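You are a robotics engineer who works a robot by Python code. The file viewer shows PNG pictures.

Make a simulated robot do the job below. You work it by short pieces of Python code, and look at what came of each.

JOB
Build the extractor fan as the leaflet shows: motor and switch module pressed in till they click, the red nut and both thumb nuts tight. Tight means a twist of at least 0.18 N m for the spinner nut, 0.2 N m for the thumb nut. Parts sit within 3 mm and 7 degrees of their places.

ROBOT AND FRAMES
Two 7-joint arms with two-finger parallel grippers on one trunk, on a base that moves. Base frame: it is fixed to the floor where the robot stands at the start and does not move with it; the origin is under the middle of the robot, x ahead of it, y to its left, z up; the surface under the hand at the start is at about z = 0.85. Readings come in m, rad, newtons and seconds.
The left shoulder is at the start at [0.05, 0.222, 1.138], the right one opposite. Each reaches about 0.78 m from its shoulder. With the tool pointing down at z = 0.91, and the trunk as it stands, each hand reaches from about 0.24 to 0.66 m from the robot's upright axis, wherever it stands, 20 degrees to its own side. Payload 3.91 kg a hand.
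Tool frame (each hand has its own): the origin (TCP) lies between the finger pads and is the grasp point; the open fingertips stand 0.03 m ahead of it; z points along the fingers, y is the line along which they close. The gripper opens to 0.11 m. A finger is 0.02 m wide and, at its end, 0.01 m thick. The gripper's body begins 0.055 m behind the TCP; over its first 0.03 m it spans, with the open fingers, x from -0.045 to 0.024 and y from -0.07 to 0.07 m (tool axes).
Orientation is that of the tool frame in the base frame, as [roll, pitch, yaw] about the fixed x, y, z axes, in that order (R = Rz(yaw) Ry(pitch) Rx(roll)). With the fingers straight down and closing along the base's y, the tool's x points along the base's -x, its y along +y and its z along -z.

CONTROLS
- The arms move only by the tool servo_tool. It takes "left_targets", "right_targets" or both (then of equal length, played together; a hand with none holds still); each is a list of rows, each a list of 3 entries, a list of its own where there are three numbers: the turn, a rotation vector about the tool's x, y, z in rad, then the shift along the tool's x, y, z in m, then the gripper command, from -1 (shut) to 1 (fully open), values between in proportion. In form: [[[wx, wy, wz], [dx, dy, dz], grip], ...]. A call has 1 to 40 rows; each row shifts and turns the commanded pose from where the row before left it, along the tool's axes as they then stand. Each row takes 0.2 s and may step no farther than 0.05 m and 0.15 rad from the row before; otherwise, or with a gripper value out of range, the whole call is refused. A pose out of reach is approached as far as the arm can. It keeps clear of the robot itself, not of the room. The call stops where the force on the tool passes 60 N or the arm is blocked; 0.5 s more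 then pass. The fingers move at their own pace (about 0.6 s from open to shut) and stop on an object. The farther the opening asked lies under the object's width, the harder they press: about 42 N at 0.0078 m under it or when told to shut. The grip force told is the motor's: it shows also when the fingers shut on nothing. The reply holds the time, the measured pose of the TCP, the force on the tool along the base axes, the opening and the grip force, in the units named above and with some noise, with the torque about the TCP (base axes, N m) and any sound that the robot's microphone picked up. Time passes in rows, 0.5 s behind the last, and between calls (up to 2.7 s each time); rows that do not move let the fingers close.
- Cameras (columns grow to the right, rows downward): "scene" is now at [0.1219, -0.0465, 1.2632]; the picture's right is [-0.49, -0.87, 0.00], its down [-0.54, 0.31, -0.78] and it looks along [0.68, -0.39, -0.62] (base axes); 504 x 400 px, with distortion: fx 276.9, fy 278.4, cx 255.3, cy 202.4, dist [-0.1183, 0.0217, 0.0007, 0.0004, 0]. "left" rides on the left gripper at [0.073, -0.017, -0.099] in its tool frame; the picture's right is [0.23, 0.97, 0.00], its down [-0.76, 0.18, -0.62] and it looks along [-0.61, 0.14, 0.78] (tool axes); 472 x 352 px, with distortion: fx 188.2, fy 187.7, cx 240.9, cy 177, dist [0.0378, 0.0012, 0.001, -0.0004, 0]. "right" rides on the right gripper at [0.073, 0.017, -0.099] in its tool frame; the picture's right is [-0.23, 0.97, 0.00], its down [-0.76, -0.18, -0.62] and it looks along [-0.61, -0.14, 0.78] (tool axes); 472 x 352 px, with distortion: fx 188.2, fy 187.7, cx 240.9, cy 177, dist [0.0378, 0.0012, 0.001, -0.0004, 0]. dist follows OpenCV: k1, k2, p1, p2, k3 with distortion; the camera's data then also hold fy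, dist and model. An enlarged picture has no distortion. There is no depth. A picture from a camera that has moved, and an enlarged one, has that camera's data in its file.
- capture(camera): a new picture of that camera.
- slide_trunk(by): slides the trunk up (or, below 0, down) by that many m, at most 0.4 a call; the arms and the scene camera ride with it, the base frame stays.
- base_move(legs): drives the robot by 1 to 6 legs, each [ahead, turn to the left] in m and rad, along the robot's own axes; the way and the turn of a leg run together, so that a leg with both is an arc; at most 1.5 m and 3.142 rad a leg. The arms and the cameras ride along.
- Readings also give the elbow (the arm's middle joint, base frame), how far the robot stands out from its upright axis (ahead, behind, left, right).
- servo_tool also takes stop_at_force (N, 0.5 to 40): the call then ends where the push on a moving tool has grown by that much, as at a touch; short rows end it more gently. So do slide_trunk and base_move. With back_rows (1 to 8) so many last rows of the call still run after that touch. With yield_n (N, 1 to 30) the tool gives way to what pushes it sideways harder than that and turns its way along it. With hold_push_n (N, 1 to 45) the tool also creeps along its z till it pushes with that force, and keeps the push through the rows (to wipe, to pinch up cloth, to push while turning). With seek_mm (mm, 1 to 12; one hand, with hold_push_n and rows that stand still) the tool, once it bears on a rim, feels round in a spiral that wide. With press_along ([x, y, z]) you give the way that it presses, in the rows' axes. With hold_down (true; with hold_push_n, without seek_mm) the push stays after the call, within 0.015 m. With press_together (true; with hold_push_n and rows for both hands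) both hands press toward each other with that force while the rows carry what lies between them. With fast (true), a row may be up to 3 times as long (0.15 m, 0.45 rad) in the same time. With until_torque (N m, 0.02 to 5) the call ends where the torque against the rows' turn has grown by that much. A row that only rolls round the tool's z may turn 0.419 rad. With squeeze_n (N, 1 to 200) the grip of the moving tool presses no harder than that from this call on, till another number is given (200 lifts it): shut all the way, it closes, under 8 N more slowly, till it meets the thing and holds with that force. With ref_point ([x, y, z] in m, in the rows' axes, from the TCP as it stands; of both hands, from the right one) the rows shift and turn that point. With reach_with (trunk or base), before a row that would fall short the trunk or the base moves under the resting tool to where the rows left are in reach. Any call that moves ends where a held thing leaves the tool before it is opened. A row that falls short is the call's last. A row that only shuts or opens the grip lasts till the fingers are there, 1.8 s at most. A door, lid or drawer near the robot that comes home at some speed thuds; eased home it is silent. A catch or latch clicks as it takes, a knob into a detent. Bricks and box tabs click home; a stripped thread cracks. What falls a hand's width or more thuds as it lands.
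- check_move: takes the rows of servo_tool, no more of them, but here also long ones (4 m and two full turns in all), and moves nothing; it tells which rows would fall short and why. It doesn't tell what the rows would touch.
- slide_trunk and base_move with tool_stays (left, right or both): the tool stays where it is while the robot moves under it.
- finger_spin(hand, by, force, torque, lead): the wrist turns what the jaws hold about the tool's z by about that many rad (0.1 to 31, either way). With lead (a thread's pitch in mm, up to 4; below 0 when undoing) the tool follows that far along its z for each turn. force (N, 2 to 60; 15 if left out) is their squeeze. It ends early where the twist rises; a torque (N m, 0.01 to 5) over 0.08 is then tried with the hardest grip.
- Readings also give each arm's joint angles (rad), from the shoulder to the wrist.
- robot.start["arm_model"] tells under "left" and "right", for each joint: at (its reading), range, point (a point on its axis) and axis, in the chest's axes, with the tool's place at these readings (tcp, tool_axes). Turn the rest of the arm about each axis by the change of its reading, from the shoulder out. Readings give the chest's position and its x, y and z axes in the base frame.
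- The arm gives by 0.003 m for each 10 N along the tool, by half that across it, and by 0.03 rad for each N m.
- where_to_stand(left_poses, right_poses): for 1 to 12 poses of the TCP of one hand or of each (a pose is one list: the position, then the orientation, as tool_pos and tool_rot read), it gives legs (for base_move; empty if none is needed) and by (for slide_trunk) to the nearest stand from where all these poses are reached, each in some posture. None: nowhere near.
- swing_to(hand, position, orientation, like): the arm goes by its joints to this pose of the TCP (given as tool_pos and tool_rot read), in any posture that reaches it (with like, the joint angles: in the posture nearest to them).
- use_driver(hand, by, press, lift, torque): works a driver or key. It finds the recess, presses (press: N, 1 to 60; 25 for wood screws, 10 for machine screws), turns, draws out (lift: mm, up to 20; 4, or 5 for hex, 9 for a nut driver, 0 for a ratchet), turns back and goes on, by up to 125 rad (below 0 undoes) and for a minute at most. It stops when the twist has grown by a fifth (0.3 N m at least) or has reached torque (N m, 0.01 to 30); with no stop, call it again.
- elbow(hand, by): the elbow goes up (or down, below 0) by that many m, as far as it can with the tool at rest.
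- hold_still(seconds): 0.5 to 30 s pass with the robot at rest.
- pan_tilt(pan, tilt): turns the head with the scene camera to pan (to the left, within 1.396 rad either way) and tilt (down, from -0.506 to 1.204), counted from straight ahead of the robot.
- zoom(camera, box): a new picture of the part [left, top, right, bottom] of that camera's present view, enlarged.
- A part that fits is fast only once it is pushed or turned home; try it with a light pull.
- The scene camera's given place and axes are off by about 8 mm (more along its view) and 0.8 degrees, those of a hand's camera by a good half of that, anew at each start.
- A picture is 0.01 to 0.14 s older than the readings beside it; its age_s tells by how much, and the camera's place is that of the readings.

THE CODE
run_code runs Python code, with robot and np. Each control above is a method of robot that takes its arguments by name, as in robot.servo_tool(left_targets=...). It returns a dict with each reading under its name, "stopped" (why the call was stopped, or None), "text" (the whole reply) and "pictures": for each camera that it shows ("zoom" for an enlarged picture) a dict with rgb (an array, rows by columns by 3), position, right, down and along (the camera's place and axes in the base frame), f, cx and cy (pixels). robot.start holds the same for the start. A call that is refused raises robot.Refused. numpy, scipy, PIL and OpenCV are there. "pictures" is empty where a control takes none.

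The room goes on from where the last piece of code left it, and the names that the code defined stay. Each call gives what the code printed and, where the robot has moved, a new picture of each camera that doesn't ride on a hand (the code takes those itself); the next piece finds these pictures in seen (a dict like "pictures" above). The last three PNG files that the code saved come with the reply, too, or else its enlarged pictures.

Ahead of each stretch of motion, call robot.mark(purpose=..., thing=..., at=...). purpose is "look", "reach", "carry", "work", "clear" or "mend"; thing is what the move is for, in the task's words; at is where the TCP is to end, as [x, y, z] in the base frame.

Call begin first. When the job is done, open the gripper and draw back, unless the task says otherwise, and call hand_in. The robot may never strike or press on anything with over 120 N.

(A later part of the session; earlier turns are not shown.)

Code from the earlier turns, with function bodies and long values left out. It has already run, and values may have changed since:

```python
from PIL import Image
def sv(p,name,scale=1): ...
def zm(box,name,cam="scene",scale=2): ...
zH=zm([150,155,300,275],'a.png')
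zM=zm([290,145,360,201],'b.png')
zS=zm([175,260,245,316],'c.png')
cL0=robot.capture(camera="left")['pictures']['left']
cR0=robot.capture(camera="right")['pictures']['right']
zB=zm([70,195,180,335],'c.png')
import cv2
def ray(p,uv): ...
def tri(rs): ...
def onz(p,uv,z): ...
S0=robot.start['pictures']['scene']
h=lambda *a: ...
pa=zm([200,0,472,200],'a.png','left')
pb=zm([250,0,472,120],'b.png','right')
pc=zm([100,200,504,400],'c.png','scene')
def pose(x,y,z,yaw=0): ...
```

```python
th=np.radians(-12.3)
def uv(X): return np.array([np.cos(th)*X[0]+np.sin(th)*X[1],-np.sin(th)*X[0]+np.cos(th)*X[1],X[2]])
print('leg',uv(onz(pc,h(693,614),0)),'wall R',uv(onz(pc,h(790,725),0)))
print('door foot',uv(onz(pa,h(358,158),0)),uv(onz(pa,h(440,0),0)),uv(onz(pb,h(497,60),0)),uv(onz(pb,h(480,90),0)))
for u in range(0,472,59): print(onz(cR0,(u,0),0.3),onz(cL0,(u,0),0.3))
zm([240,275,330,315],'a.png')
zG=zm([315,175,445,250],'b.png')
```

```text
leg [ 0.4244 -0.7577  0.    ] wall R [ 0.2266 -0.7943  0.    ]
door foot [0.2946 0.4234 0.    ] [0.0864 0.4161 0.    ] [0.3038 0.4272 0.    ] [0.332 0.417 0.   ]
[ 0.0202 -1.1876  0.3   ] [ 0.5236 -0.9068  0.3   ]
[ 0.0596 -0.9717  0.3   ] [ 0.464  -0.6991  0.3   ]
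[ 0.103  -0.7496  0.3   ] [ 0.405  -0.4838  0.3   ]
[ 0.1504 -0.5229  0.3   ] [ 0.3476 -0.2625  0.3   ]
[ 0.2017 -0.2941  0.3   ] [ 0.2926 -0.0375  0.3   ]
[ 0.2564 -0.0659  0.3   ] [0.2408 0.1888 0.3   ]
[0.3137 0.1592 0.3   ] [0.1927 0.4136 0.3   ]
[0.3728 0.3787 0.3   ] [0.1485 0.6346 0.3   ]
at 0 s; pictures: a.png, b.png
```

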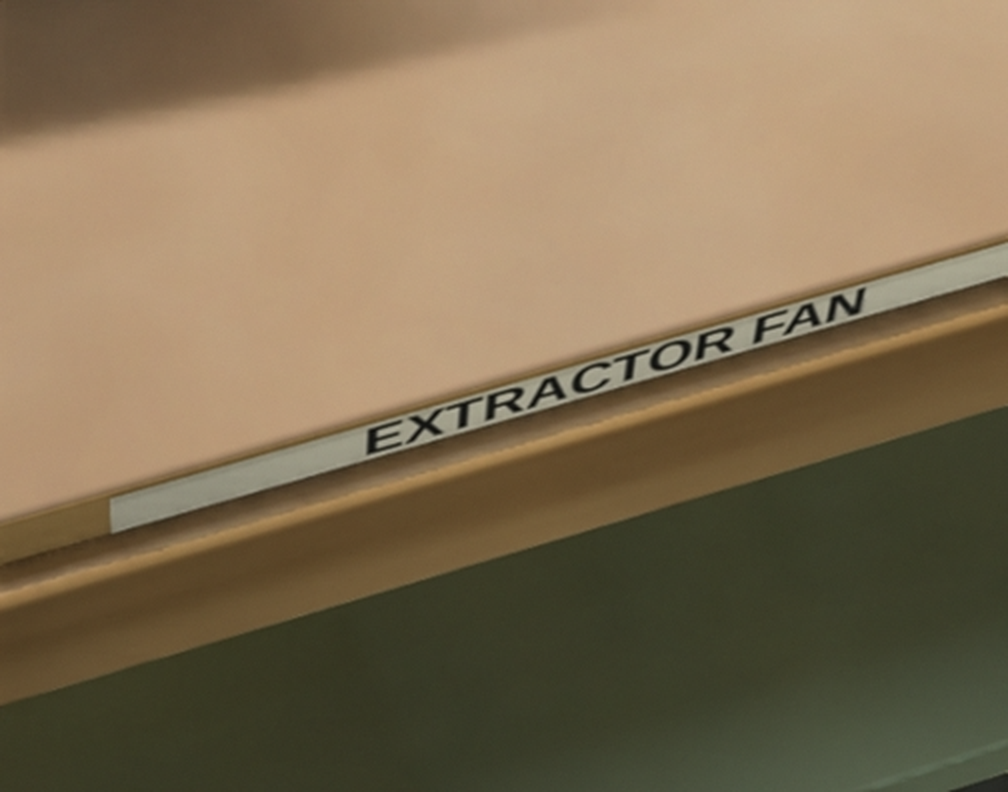

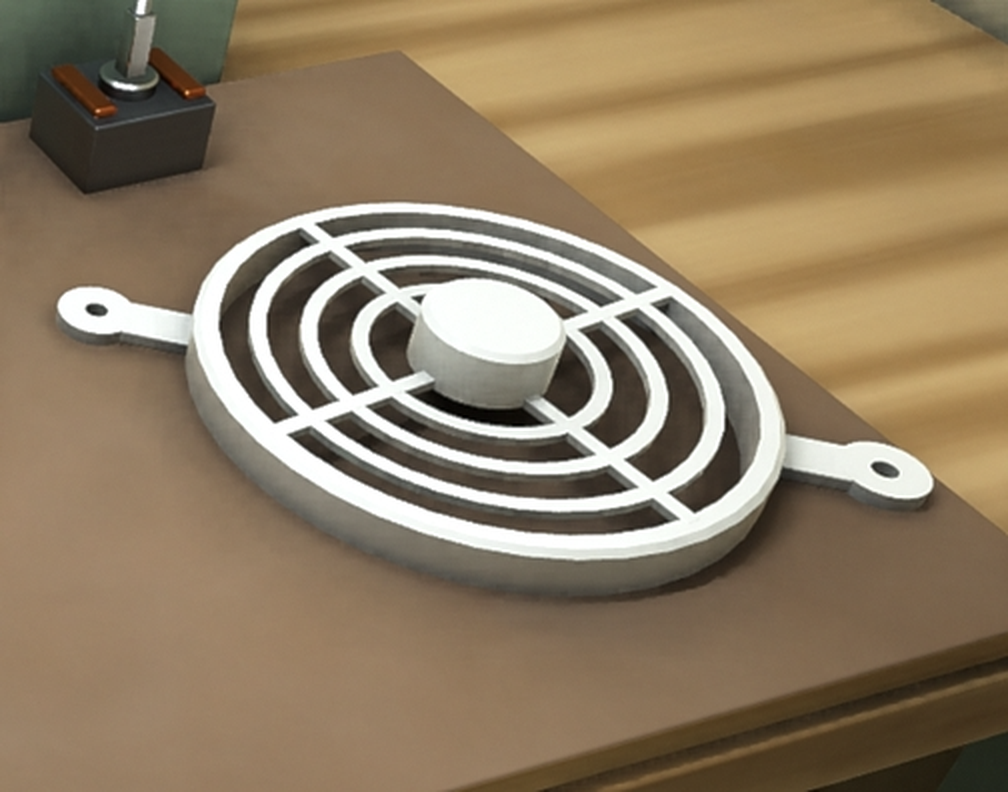

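```python
def proj(p,X):
    X=np.atleast_2d(X)-np.array(p['position'])
    R=np.array([p['right'],p['down'],p['along']]); c=X@R.T
    x=c[:,0]/c[:,2];y=c[:,1]/c[:,2]
    if 'dist' in p:
        k1,k2,p1,p2,k3=p['dist'];r2=x*x+y*y;g=1+k1*r2+k2*r2**2+k3*r2**3
        x,y=x*g+2*p1*x*y+p2*(r2+2*x*x),y*g+p1*(r2+2*y*y)+2*p2*x*y
    return np.c_[p['f']*x+p['cx'],p.get('fy',p['f'])*y+p['cy']]
DB={}
cur={}
def cap(cam):
    cur[cam]=robot.capture(camera=cam)['pictures'][cam]; return cur[cam]
def shot(view,name,cam,X,half):
    p=cur[cam];H,W=p['rgb'].shape[:2]
    X=np.array(X,float)
    q=proj(p,X+half*np.array([[1,0,0],[-1,0,0],[0,1,0],[0,-1,0],[0,0,0]]))
    c=q[4]; w=max(np.ptp(q[:,0]),np.ptp(q[:,1])*W/H,W/6); w=min(w,W); hh=w*H/W
    l=np.clip(c[0]-w/2,0,W-w);t=np.clip(c[1]-hh/2,0,H-hh)
    z=robot.zoom(camera=cam,box=[float(l),float(t),float(l+w),float(t+hh)])['pictures']['zoom']
    z['cam']=cam;z['view']=view;DB[view+'_'+name]=z
    return z
P0=dict(switch=(0.3824,-0.1072,0.9),blade=(0.5395,0.0082,0.89),nutN=(0.4195,0.0711,0.89),nutF=(0.6636,0.0025,0.8811),red=(0.5416,-0.4209,0.89),motor=(0.533,-0.496,0.91),
 studN=(0.4097,-0.2362,0.95),studF=(0.6156,-0.1354,0.945),cNL=(0.4435,-0.061,0.9428),sock=(0.565,-0.29,0.95),seat=(0.515,-0.187,0.885),knob=(0.3814,-0.4979,0.9067))
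P0['lugA']=tuple(onz(zG,h(97,309),0.878));P0['lugB']=tuple(onz(zG,h(884,468),0.878))
print(P0['lugA'],P0['lugB'])
for cam,v in (('scene','S0'),('left','L0'),('right','R0')):
    p=cap(cam);H,W=p['rgb'].shape[:2]
    for n,X in P0.items():
        c=proj(p,X)[0]
        if 0<c[0]<W and 0<c[1]<H:
            z=shot(v,n,cam,X,0.03)
    print(cam,[k for k in DB if k.startswith(v)])
    print(np.array([np.r_[z['position'],z['along'],z['right']] for k,z in DB.items() if k.startswith(v)])[:4])
from PIL import ImageDraw
def sheet(keys,name,cols=3):
    W,H=504,400
    rows=(len(keys)+cols-1)//cols
    im=Image.new('RGB',(W*cols,H*rows))
    for i,k in enumerate(keys):
        t=Image.fromarray(DB[k]['rgb']);ImageDraw.Draw(t).text((3,3),k,fill=(255,255,0));im.paste(t,(W*(i%cols),H*(i//cols)))
    im.save(name)
sheet([k for k in DB if k.startswith('R0')],'a.png',4)
sheet([k for k in DB if k.startswith('L0')],'b.png',4)
```

```text
(np.float64(0.46513475596776166), np.float64(-0.4317365822498281), np.float64(0.878)) (np.float64(0.29755006037937703), np.float64(-0.5779566374215218), np.float64(0.878))
scene ['S0_switch', 'S0_blade', 'S0_nutN', 'S0_nutF', 'S0_red', 'S0_motor', 'S0_studN', 'S0_studF', 'S0_cNL', 'S0_sock', 'S0_seat', 'S0_knob', 'S0_lugA', 'S0_lugB']
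[[ 0.1219 -0.0465  1.2632  0.6799 -0.3862 -0.6234 -0.4939 -0.8695  0.    ]
 [ 0.1219 -0.0465  1.2632  0.6799 -0.3862 -0.6234 -0.4939 -0.8695  0.    ]
 [ 0.1219 -0.0465  1.2632  0.6799 -0.3862 -0.6234 -0.4939 -0.8695  0.    ]
 [ 0.1219 -0.0465  1.2632  0.6799 -0.3862 -0.6234 -0.4939 -0.8695  0.    ]]
left ['L0_switch', 'L0_blade', 'L0_nutN', 'L0_nutF', 'L0_red', 'L0_studN', 'L0_studF', 'L0_cNL', 'L0_sock', 'L0_seat']
[[ 0.3571 -0.0041  1.3335  0.6069  0.1436 -0.7817 -0.2286  0.9735  0.0012]
 [ 0.3571 -0.0041  1.3335  0.6069  0.1436 -0.7817 -0.2286  0.9735  0.0012]
 [ 0.3571 -0.0041  1.3335  0.6069  0.1436 -0.7817 -0.2286  0.9735  0.0012]
 [ 0.3571 -0.0041  1.3335  0.6069  0.1436 -0.7817 -0.2286  0.9735  0.0012]]
right ['R0_switch', 'R0_blade', 'R0_nutN', 'R0_nutF', 'R0_red', 'R0_motor', 'R0_studN', 'R0_studF', 'R0_cNL', 'R0_sock', 'R0_seat', 'R0_knob', 'R0_lugA', 'R0_lugB']
[[ 0.2763 -0.2906  1.3453  0.6067 -0.1425 -0.7821  0.2274  0.9739 -0.001 ]
 [ 0.2763 -0.2906  1.3453  0.6067 -0.1425 -0.7821  0.2274  0.9739 -0.001 ]
 [ 0.2763 -0.2906  1.3453  0.6067 -0.1425 -0.7821  0.2274  0.9739 -0.001 ]
 [ 0.2763 -0.2906  1.3453  0.6067 -0.1425 -0.7821  0.2274  0.9739 -0.001 ]]
at 0 s; pictures: none, as the robot has not moved
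```

```python
robot.mark(purpose="reach",thing="motor (stand in front of the housing)",at=[0.325,-0.501,1.246])
r=robot.base_move(legs=[[0,-1.175],[0.135,0],[0,0.96]])
print(r['text'])
robot.mark(purpose="look",thing="housing and parts",at=[float(x) for x in r['right_tool_pos']])
r=robot.pan_tilt(pan=0.0,tilt=0.80)
print(r['text'])
```

```text
time: 6.7
left_tool_pos: [0.4722, -0.2236, 1.2343]
left_tool_rot: [3.141, 0.0, 2.886]
left_wrist_force: [0.0, -0.6, -0.3]
left_moment: [0.01, -0.02, 0.02]
left_opening: 0.1099
left_gripper_force: 0.0
left_joint angles: [2.166, 0.117, -1.485, 1.087, -1.087, 1.96, -2.047]
left_elbow: [0.3966, 0.0284, 1.3062]
right_tool_pos: [0.3102, -0.5131, 1.246]
right_tool_rot: [3.141, -0.001, 2.884]
right_wrist_force: [0.7, 0.1, -0.7]
right_moment: [0.0, -0.01, -0.01]
right_opening: 0.1097
right_gripper_force: 0.0
right_joint angles: [-0.197, 2.313, 0.707, 1.63, -0.784, 1.857, -2.616]
right_elbow: [0.0442, -0.5719, 1.3407]
trunk travel left (down, up): [-0.38, 0.103]
robot x, y, heading: [0.0524, -0.1248, -0.256]
stands out: [0.478, 0.293, 0.302, 0.507]
chest position: [0.0506, -0.1259, 1.1376]
chest axes: [[0.9673, -0.2535, 0.0], [0.2535, 0.9673, 0.0002], [-0.0001, -0.0002, 1.0]]
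head pan, tilt: [-0.517, 0.674]
time: 8.1
left_tool_pos: [0.4723, -0.2232, 1.2344]
left_tool_rot: [3.141, 0.0, 2.888]
left_wrist_force: [0.3, -0.2, 0.0]
left_moment: [0.0, 0.01, 0.0]
left_opening: 0.1099
left_gripper_force: 0.2
left_joint angles: [2.166, 0.117, -1.485, 1.087, -1.087, 1.96, -2.047]
left_elbow: [0.3959, 0.031, 1.3045]
right_tool_pos: [0.3106, -0.5128, 1.246]
right_tool_rot: [3.141, -0.001, 2.884]
right_wrist_force: [0.0, -0.6, 0.9]
right_moment: [-0.03, -0.01, -0.02]
right_opening: 0.1097
right_gripper_force: 0.0
right_joint angles: [-0.197, 2.313, 0.707, 1.63, -0.784, 1.855, -2.616]
right_elbow: [0.0442, -0.5719, 1.3407]
trunk travel left (down, up): [-0.38, 0.103]
robot x, y, heading: [0.0524, -0.1248, -0.256]
stands out: [0.478, 0.293, 0.302, 0.507]
chest position: [0.0506, -0.1258, 1.1376]
chest axes: [[0.9674, -0.2532, 0.0], [0.2532, 0.9674, 0.0], [0.0, 0.0, 1.0]]
head pan, tilt: [0.002, 0.801]
at 8 s; pictures: scene
```

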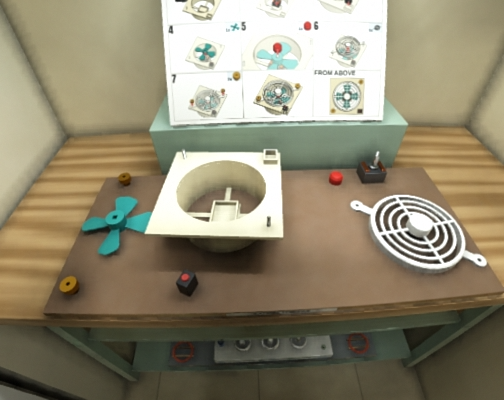

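```python
last=r; ST={'0':robot.start,'1':r}
for cam,v in (('scene','S1'),('left','L1'),('right','R1')):
    p=cap(cam);H,W=p['rgb'].shape[:2]; DB[v]=dict(p,cam=cam,view=v)
    for n,X in P0.items():
        c=proj(p,X)[0]
        if 0<c[0]<W and 0<c[1]<H:
            z=shot(v,n,cam,X,0.03)
    print(cam,[k for k in DB if k.startswith(v)],p['position'])
sheet([k for k in DB if k.startswith('R1')],'a.png',4)
sheet([k for k in DB if k.startswith('L1')],'b.png',4)
sheet([k for k in DB if k.startswith('S1')],'c.png',4)
```

```text
scene ['S1', 'S1_switch', 'S1_blade', 'S1_nutN', 'S1_nutF', 'S1_red', 'S1_motor', 'S1_studN', 'S1_studF', 'S1_cNL', 'S1_sock', 'S1_seat', 'S1_knob', 'S1_lugA', 'S1_lugB'] [ 0.1752 -0.158   1.2516]
left ['L1', 'L1_switch', 'L1_blade', 'L1_nutN', 'L1_nutF', 'L1_red', 'L1_motor', 'L1_studN', 'L1_studF', 'L1_cNL', 'L1_sock', 'L1_seat', 'L1_knob', 'L1_lugA'] [ 0.3964 -0.2198  1.3335]
right ['R1', 'R1_red', 'R1_motor', 'R1_studN', 'R1_studF', 'R1_sock', 'R1_seat', 'R1_knob', 'R1_lugA', 'R1_lugB'] [ 0.2455 -0.4773  1.3443]
at 8 s; pictures: none, as the robot has not moved
```

```python
sheet(['S1_motor','S1_seat','S1_sock','S1_studN','S1_studF','S1_cNL'],'a.png',3)
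sheet(['L1_motor','L1_seat','L1_sock','L1_studN','L1_studF','L1_cNL'],'b.png',3)
sheet(['R1_motor','R1_seat','R1_sock','R1_studN','R1_studF','R1_red'],'c.png',3)
```

```text
at 8 s; pictures: a.png, b.png, c.png
```

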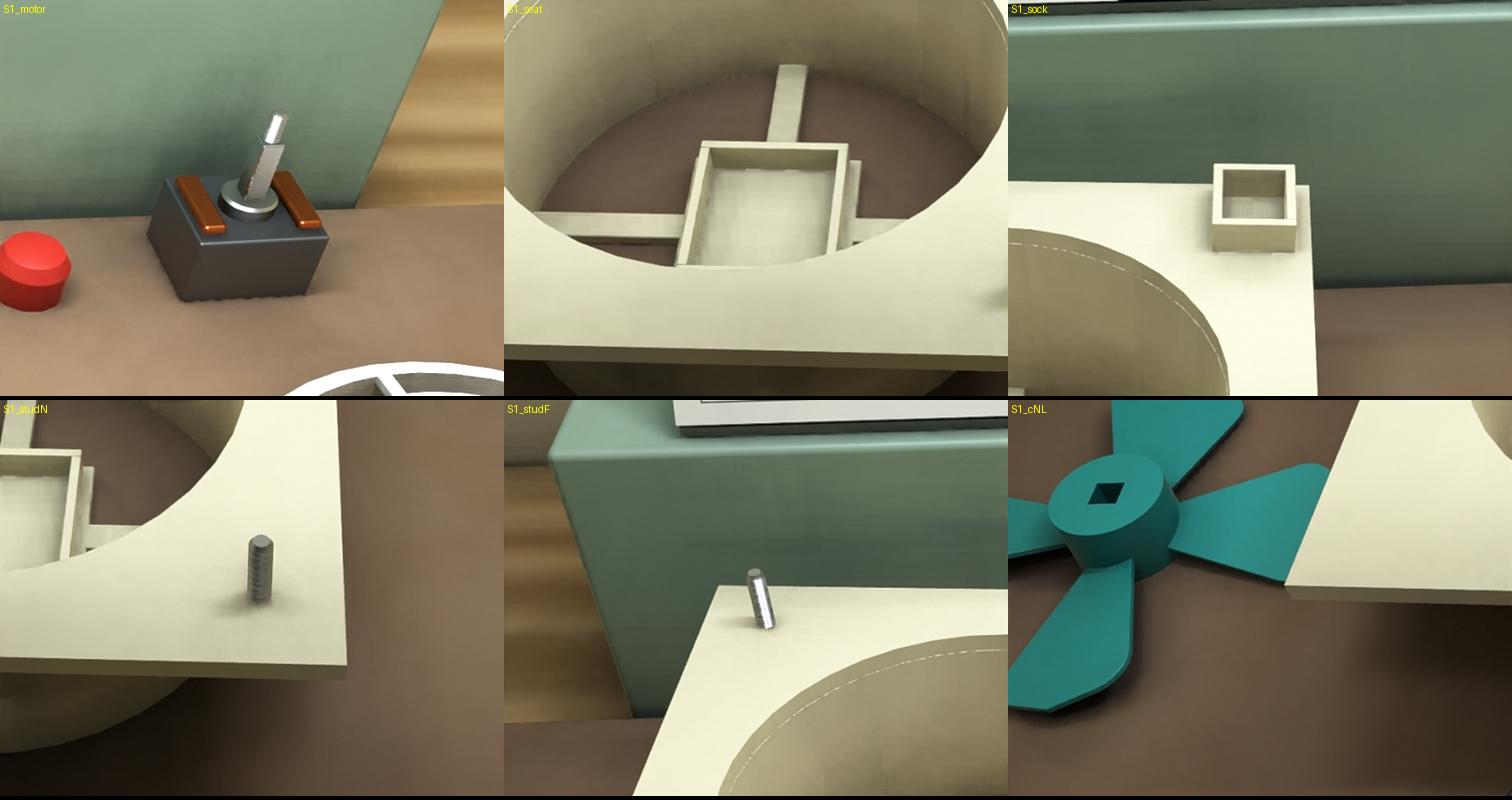

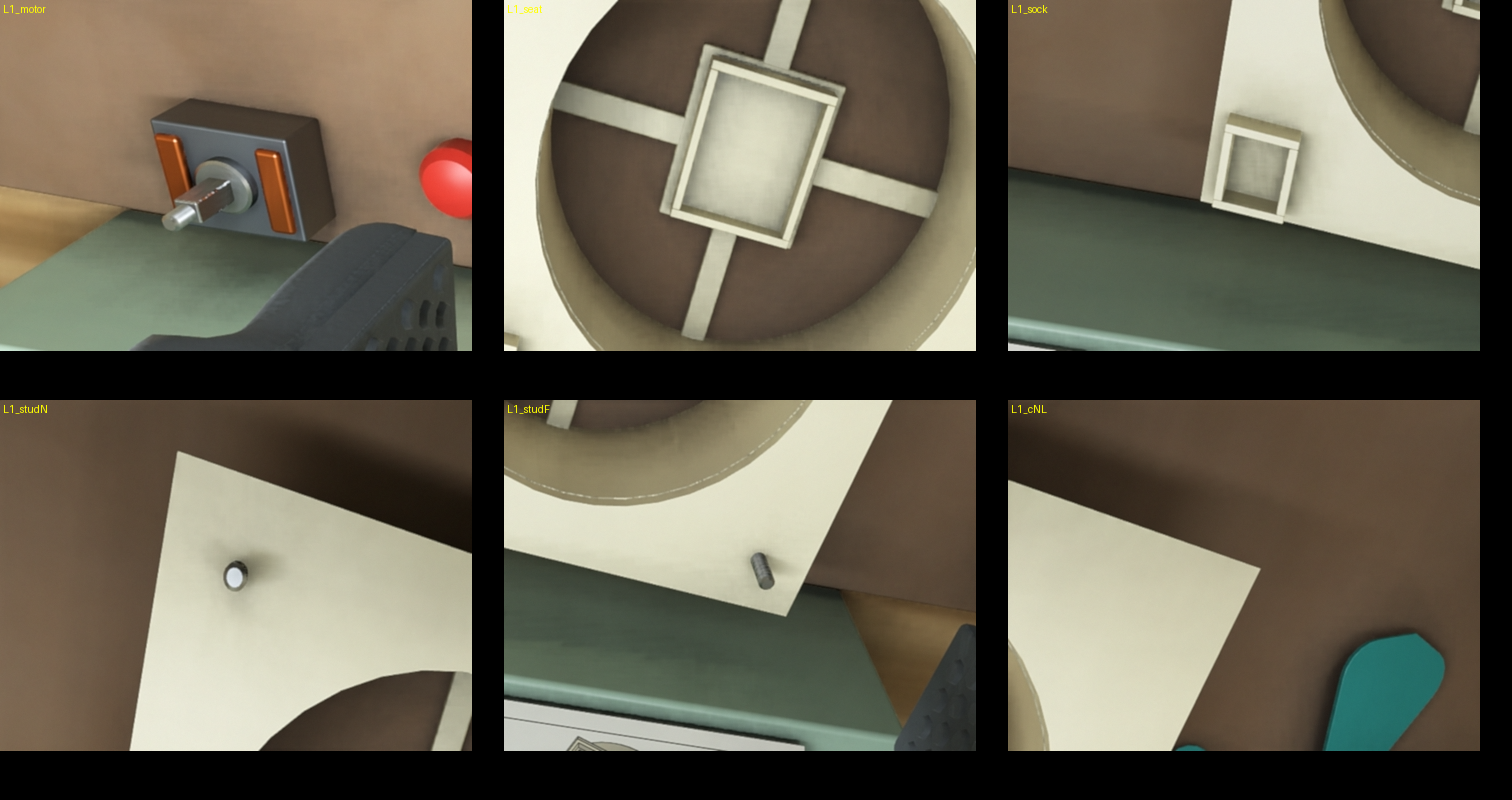

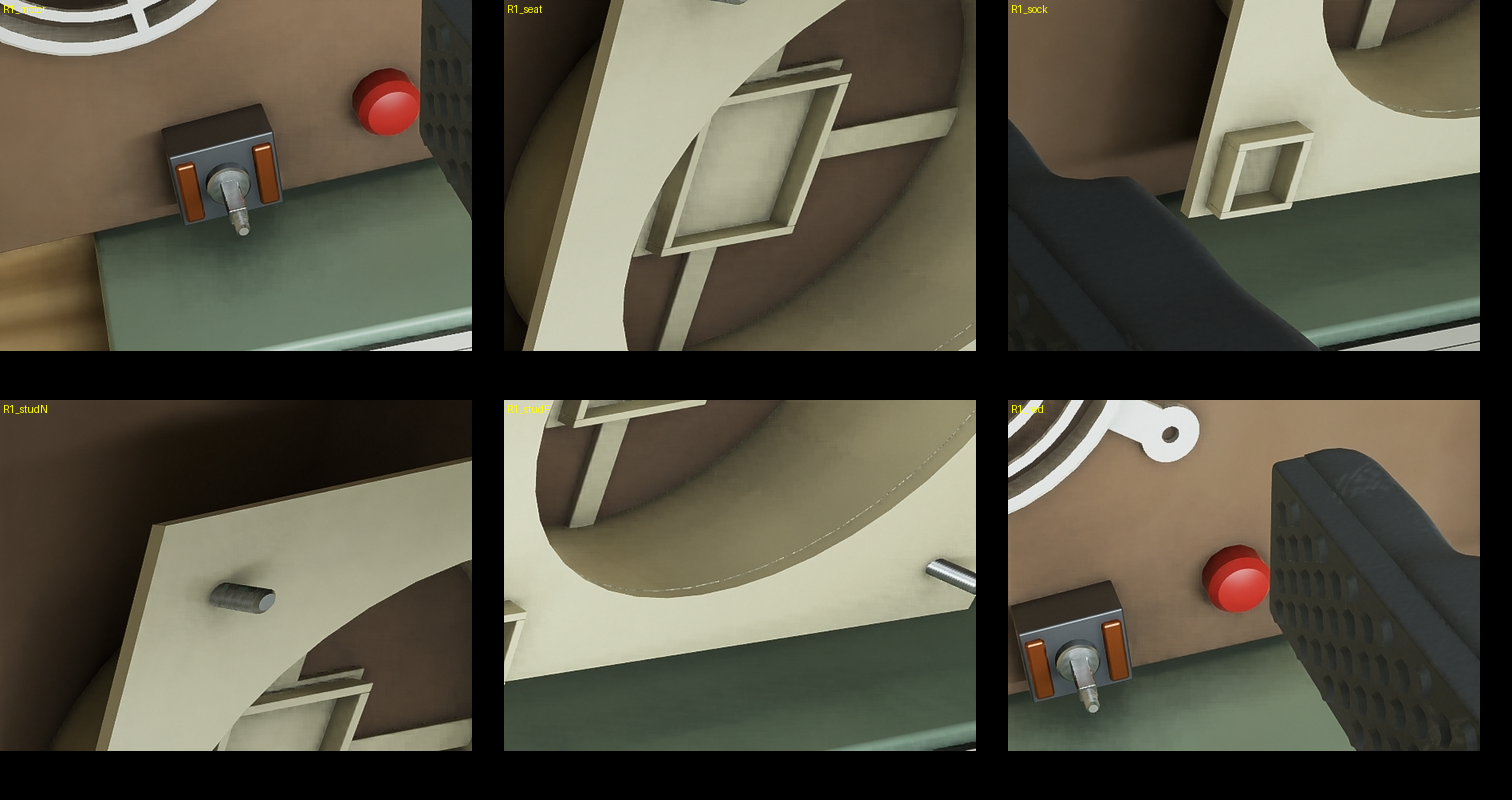

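```python
OBS=[]
def clicks(keys,cols,pts):
    for n,x,y in pts:
        i=int(y//400)*cols+int(x//504); OBS.append((keys[i],n,x%504,y%400))
# names: N near, F far, L left, R right (as the robot sees them)
clicks(['S1_motor','S1_seat','S1_sock','S1_studN','S1_studF','S1_cNL'],3,[('mNL',200,244),('mNR',329,237),('mFL',165,180),('mbNL',183,301),('mbNR',306,294),('mbFL',147,234),('mtip',280,114),
 ('seFL',701,141),('seFR',848,144),('soFL',1214,164),('soFR',1294.5,165),('soNL',1212.5,223),('soNR',1296.5,225),('cFR',1309,185),('cNR',347,665),('studN',261,541),('studF',754.5,572.5),('cFL',719,585.5),('cNL',1284.5,585)])
clicks(['L1_motor','L1_seat','L1_sock','L1_studN','L1_studF','L1_cNL'],3,[('mNR',151,119),('mNL',286,140),('mFL',307,241),('mbNL',319,119),('mbNR',190,98),('mtip',170,222),
 ('seNR',711.5,62),('seNL',838,99),('seFL',789,248),('seFR',671,215),('soNR',1225,125),('soNL',1300,143),('soFL',1283,223),('soFR',1212.5,206),('cFR',1201,201),('cNR',178,451),('studN',234.5,576.5),('studF',767,583),('cFL',786,616),('cNL',1260.5,569)])
clicks(['R1_motor','R1_seat','R1_sock','R1_studN','R1_studF','R1_red'],3,[('mNR',167,157),('mNL',273,130),('mFL',283,203),('mFR',186,225),('mbNL',262,103),('mbNR',161,129),('mtip',243.5,231),
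 ('seNL',852,74),('seFL',792.5,233),('seFR',661.5,256),('soNL',1314,132),('soNR',1239,145.5),('soFR',1220.5,219),('soFL',1291,208),('cFR',1189,218),('cNR',165,525),('studN',267,601)])
sheet(['S0_motor','S0_seat','S0_sock','S0_studN','S0_studF','S0_cNL'],'a.png',3)
sheet(['L0_switch','L0_seat','L0_sock','L0_studN','L0_studF','L0_cNL'],'b.png',3)
sheet(['R0_motor','R0_seat','R0_sock','R0_studN','R0_cNL','R0_switch'],'c.png',3)
```

```text
at 8 s; pictures: a.png, b.png, c.png
```

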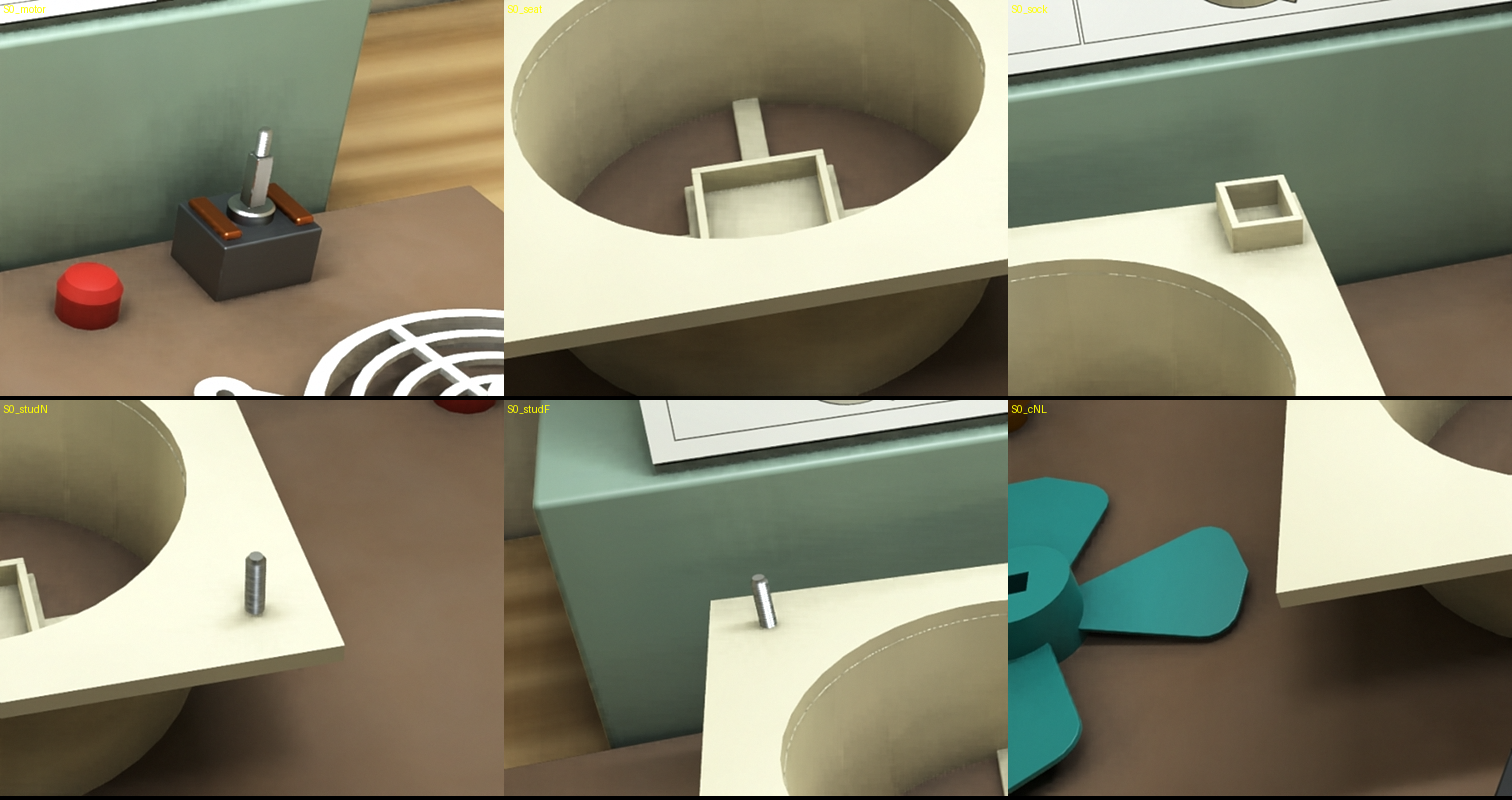

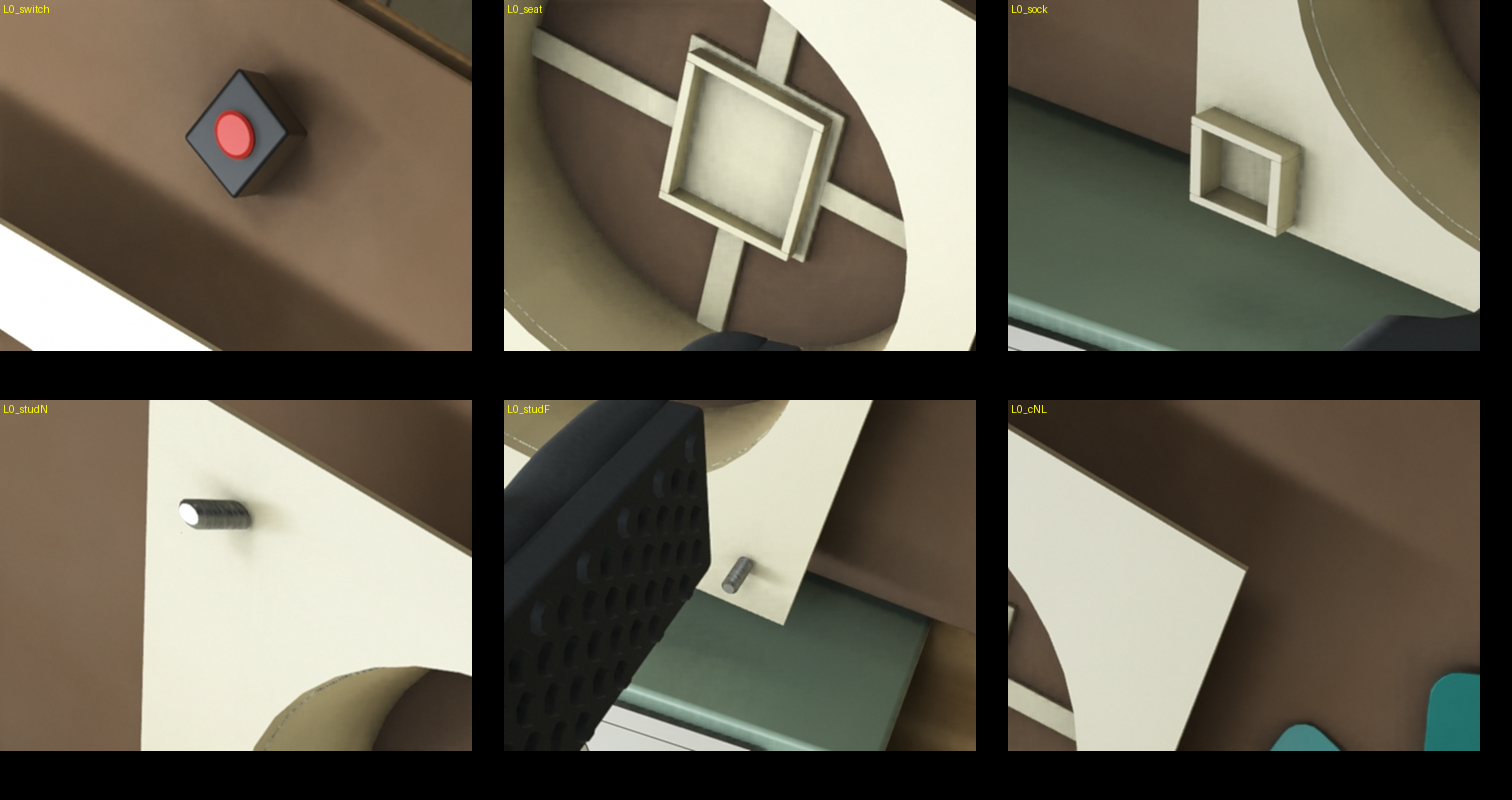

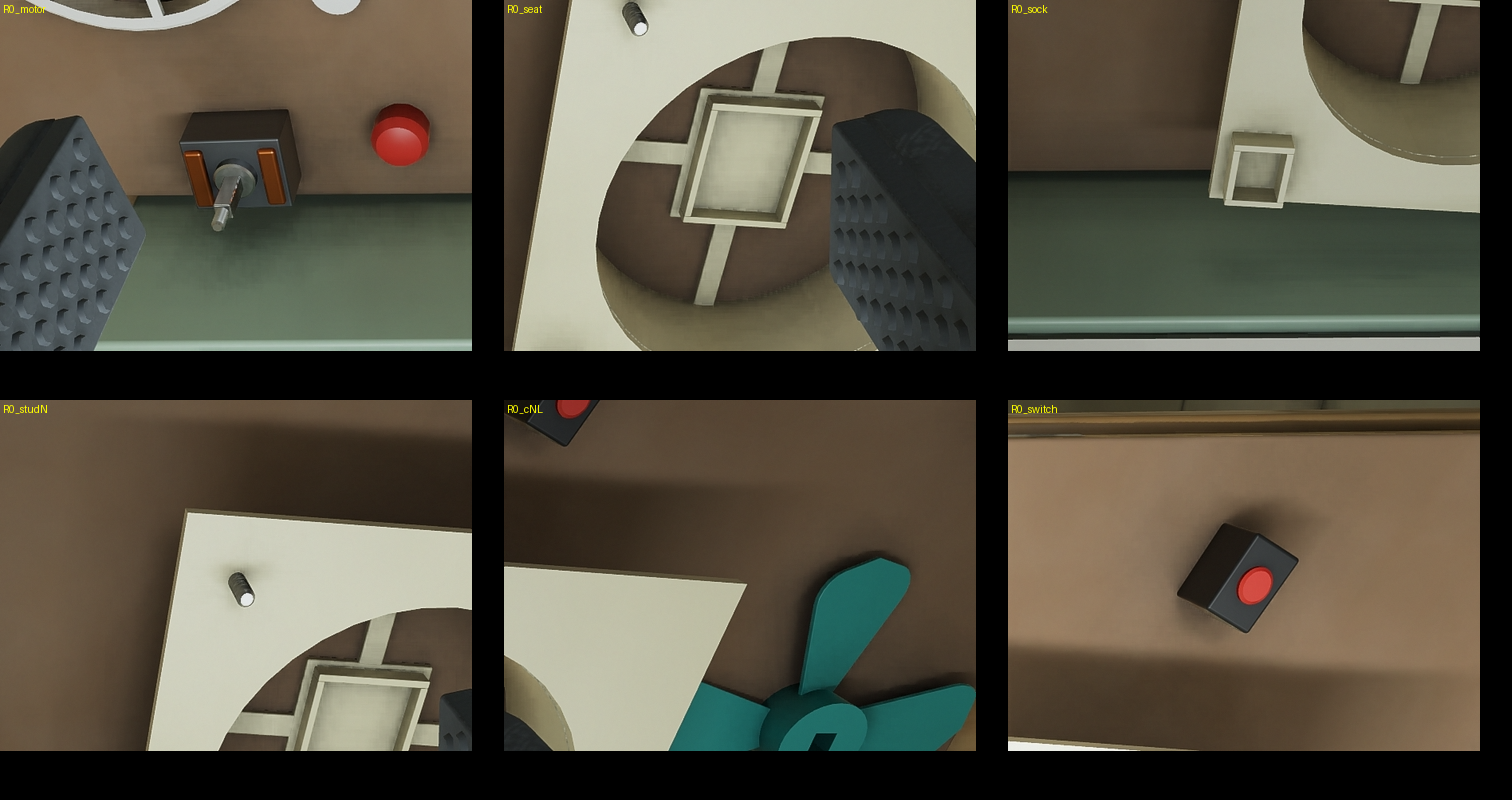

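```python
sheet(['S1_switch','S1_blade','S1_nutN','S1_nutF','S1_lugA','S1_lugB'],'a.png',3)
sheet(['L1_switch','L1_blade','L1_nutN','L1_nutF','L1_lugA','L1_red'],'b.png',3)
sheet(['R1_lugA','R1_lugB','R0_lugA','R0_lugB','R0_blade','R0_nutN'],'c.png',3)
```

```text
at 8 s; pictures: a.png, b.png, c.png
```

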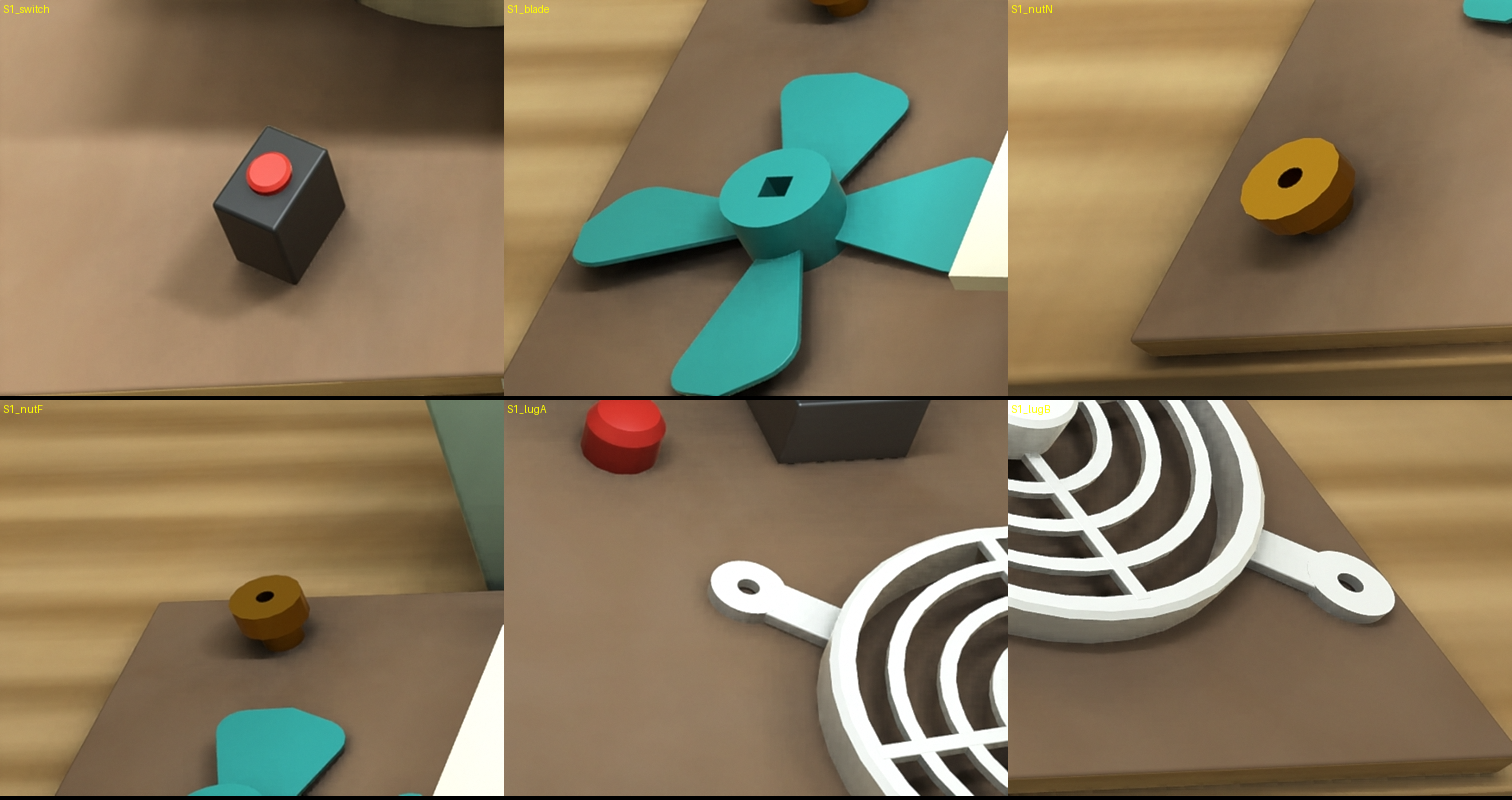

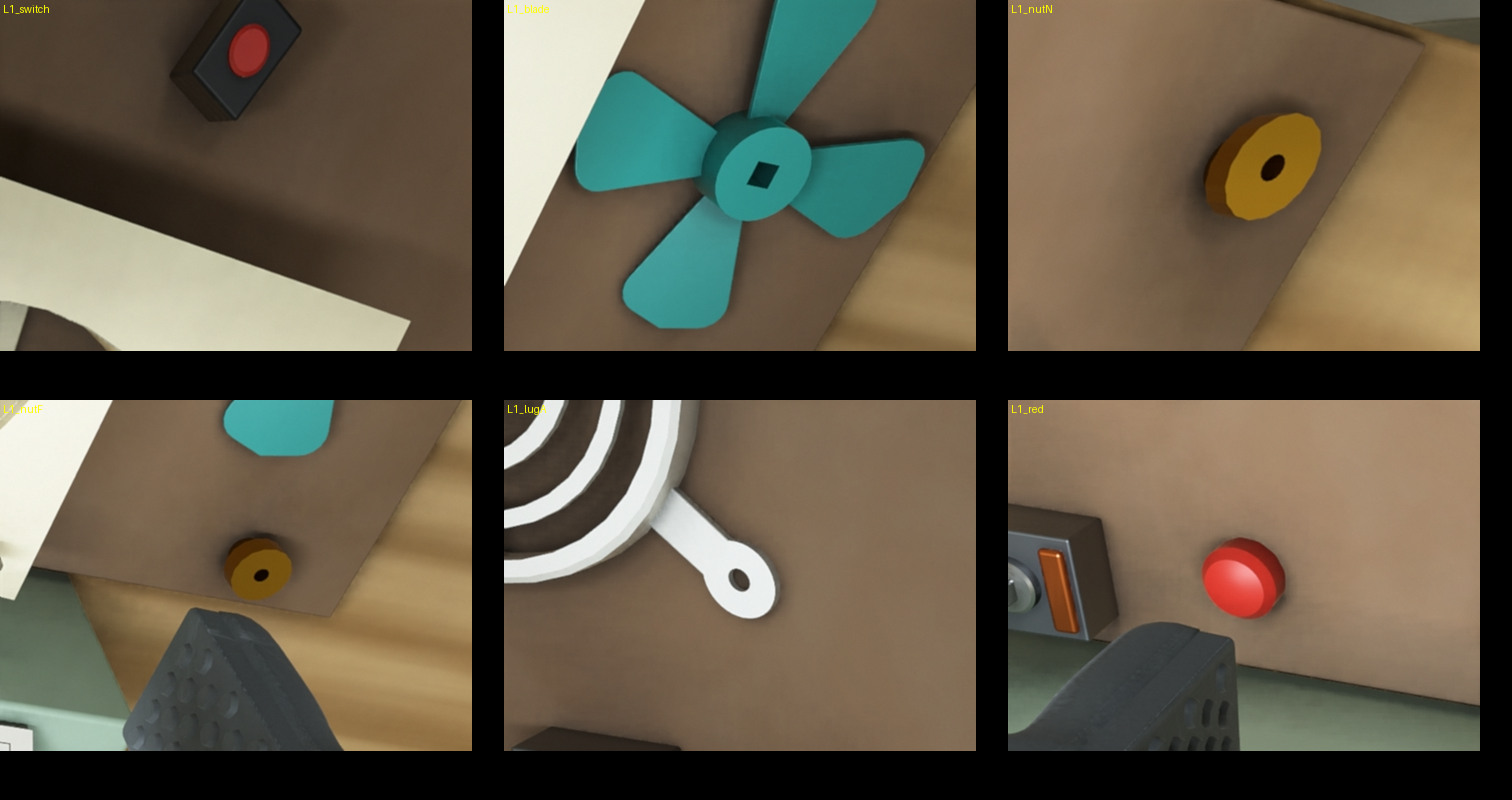

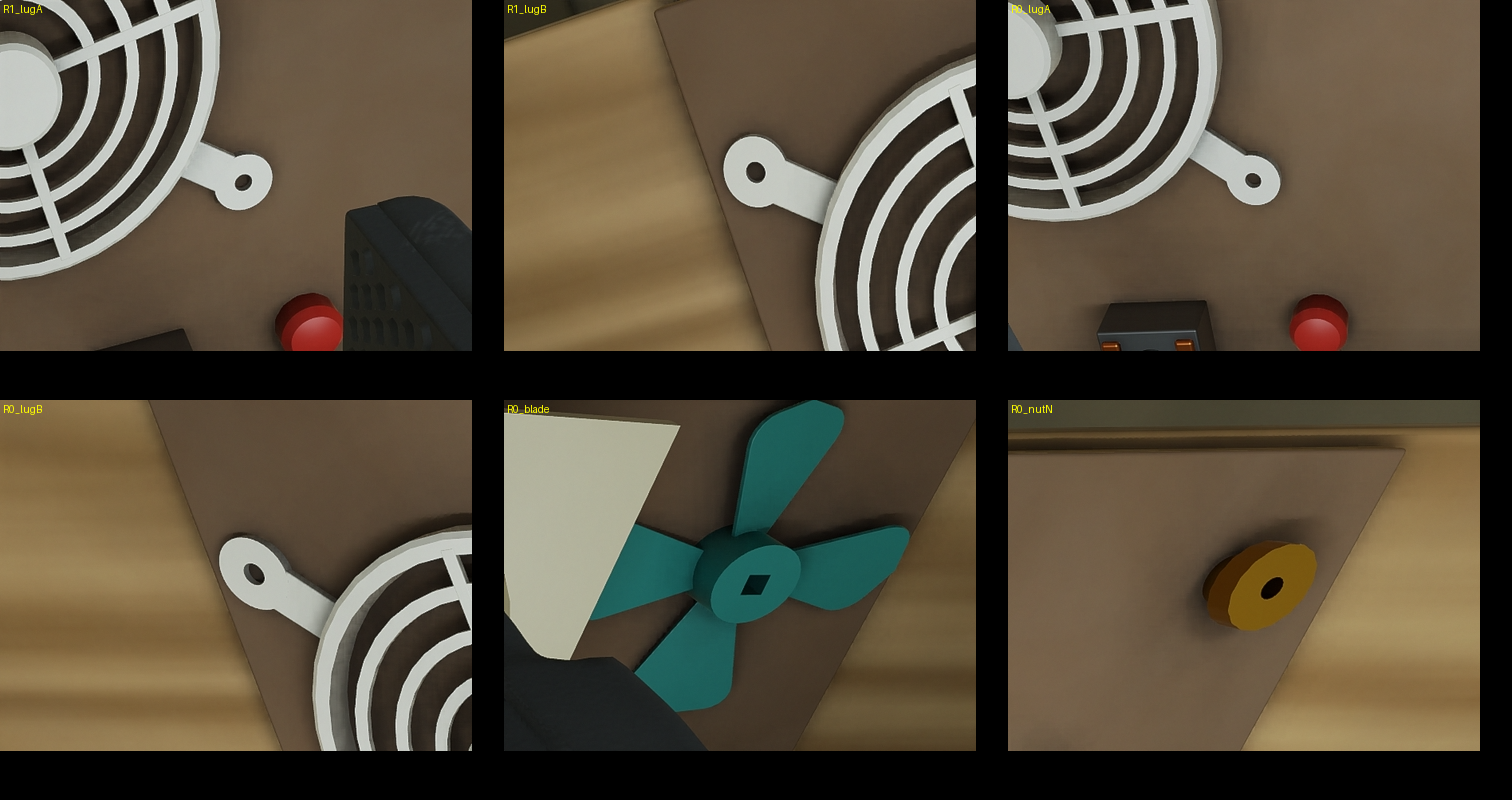

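```python
sheet(['S0_switch','S0_blade','S0_nutN','S0_nutF','S0_lugA','S0_lugB'],'a.png',3)
sheet(['L0_blade','L0_nutN','L0_nutF','S0_red','S1_red','R0_red'],'b.png',3)
sheet(['S0_knob','S1_knob','R0_knob','R1_knob','L1_knob','R1_red'],'c.png',3)
```

```text
at 8 s; pictures: a.png, b.png, c.png
```

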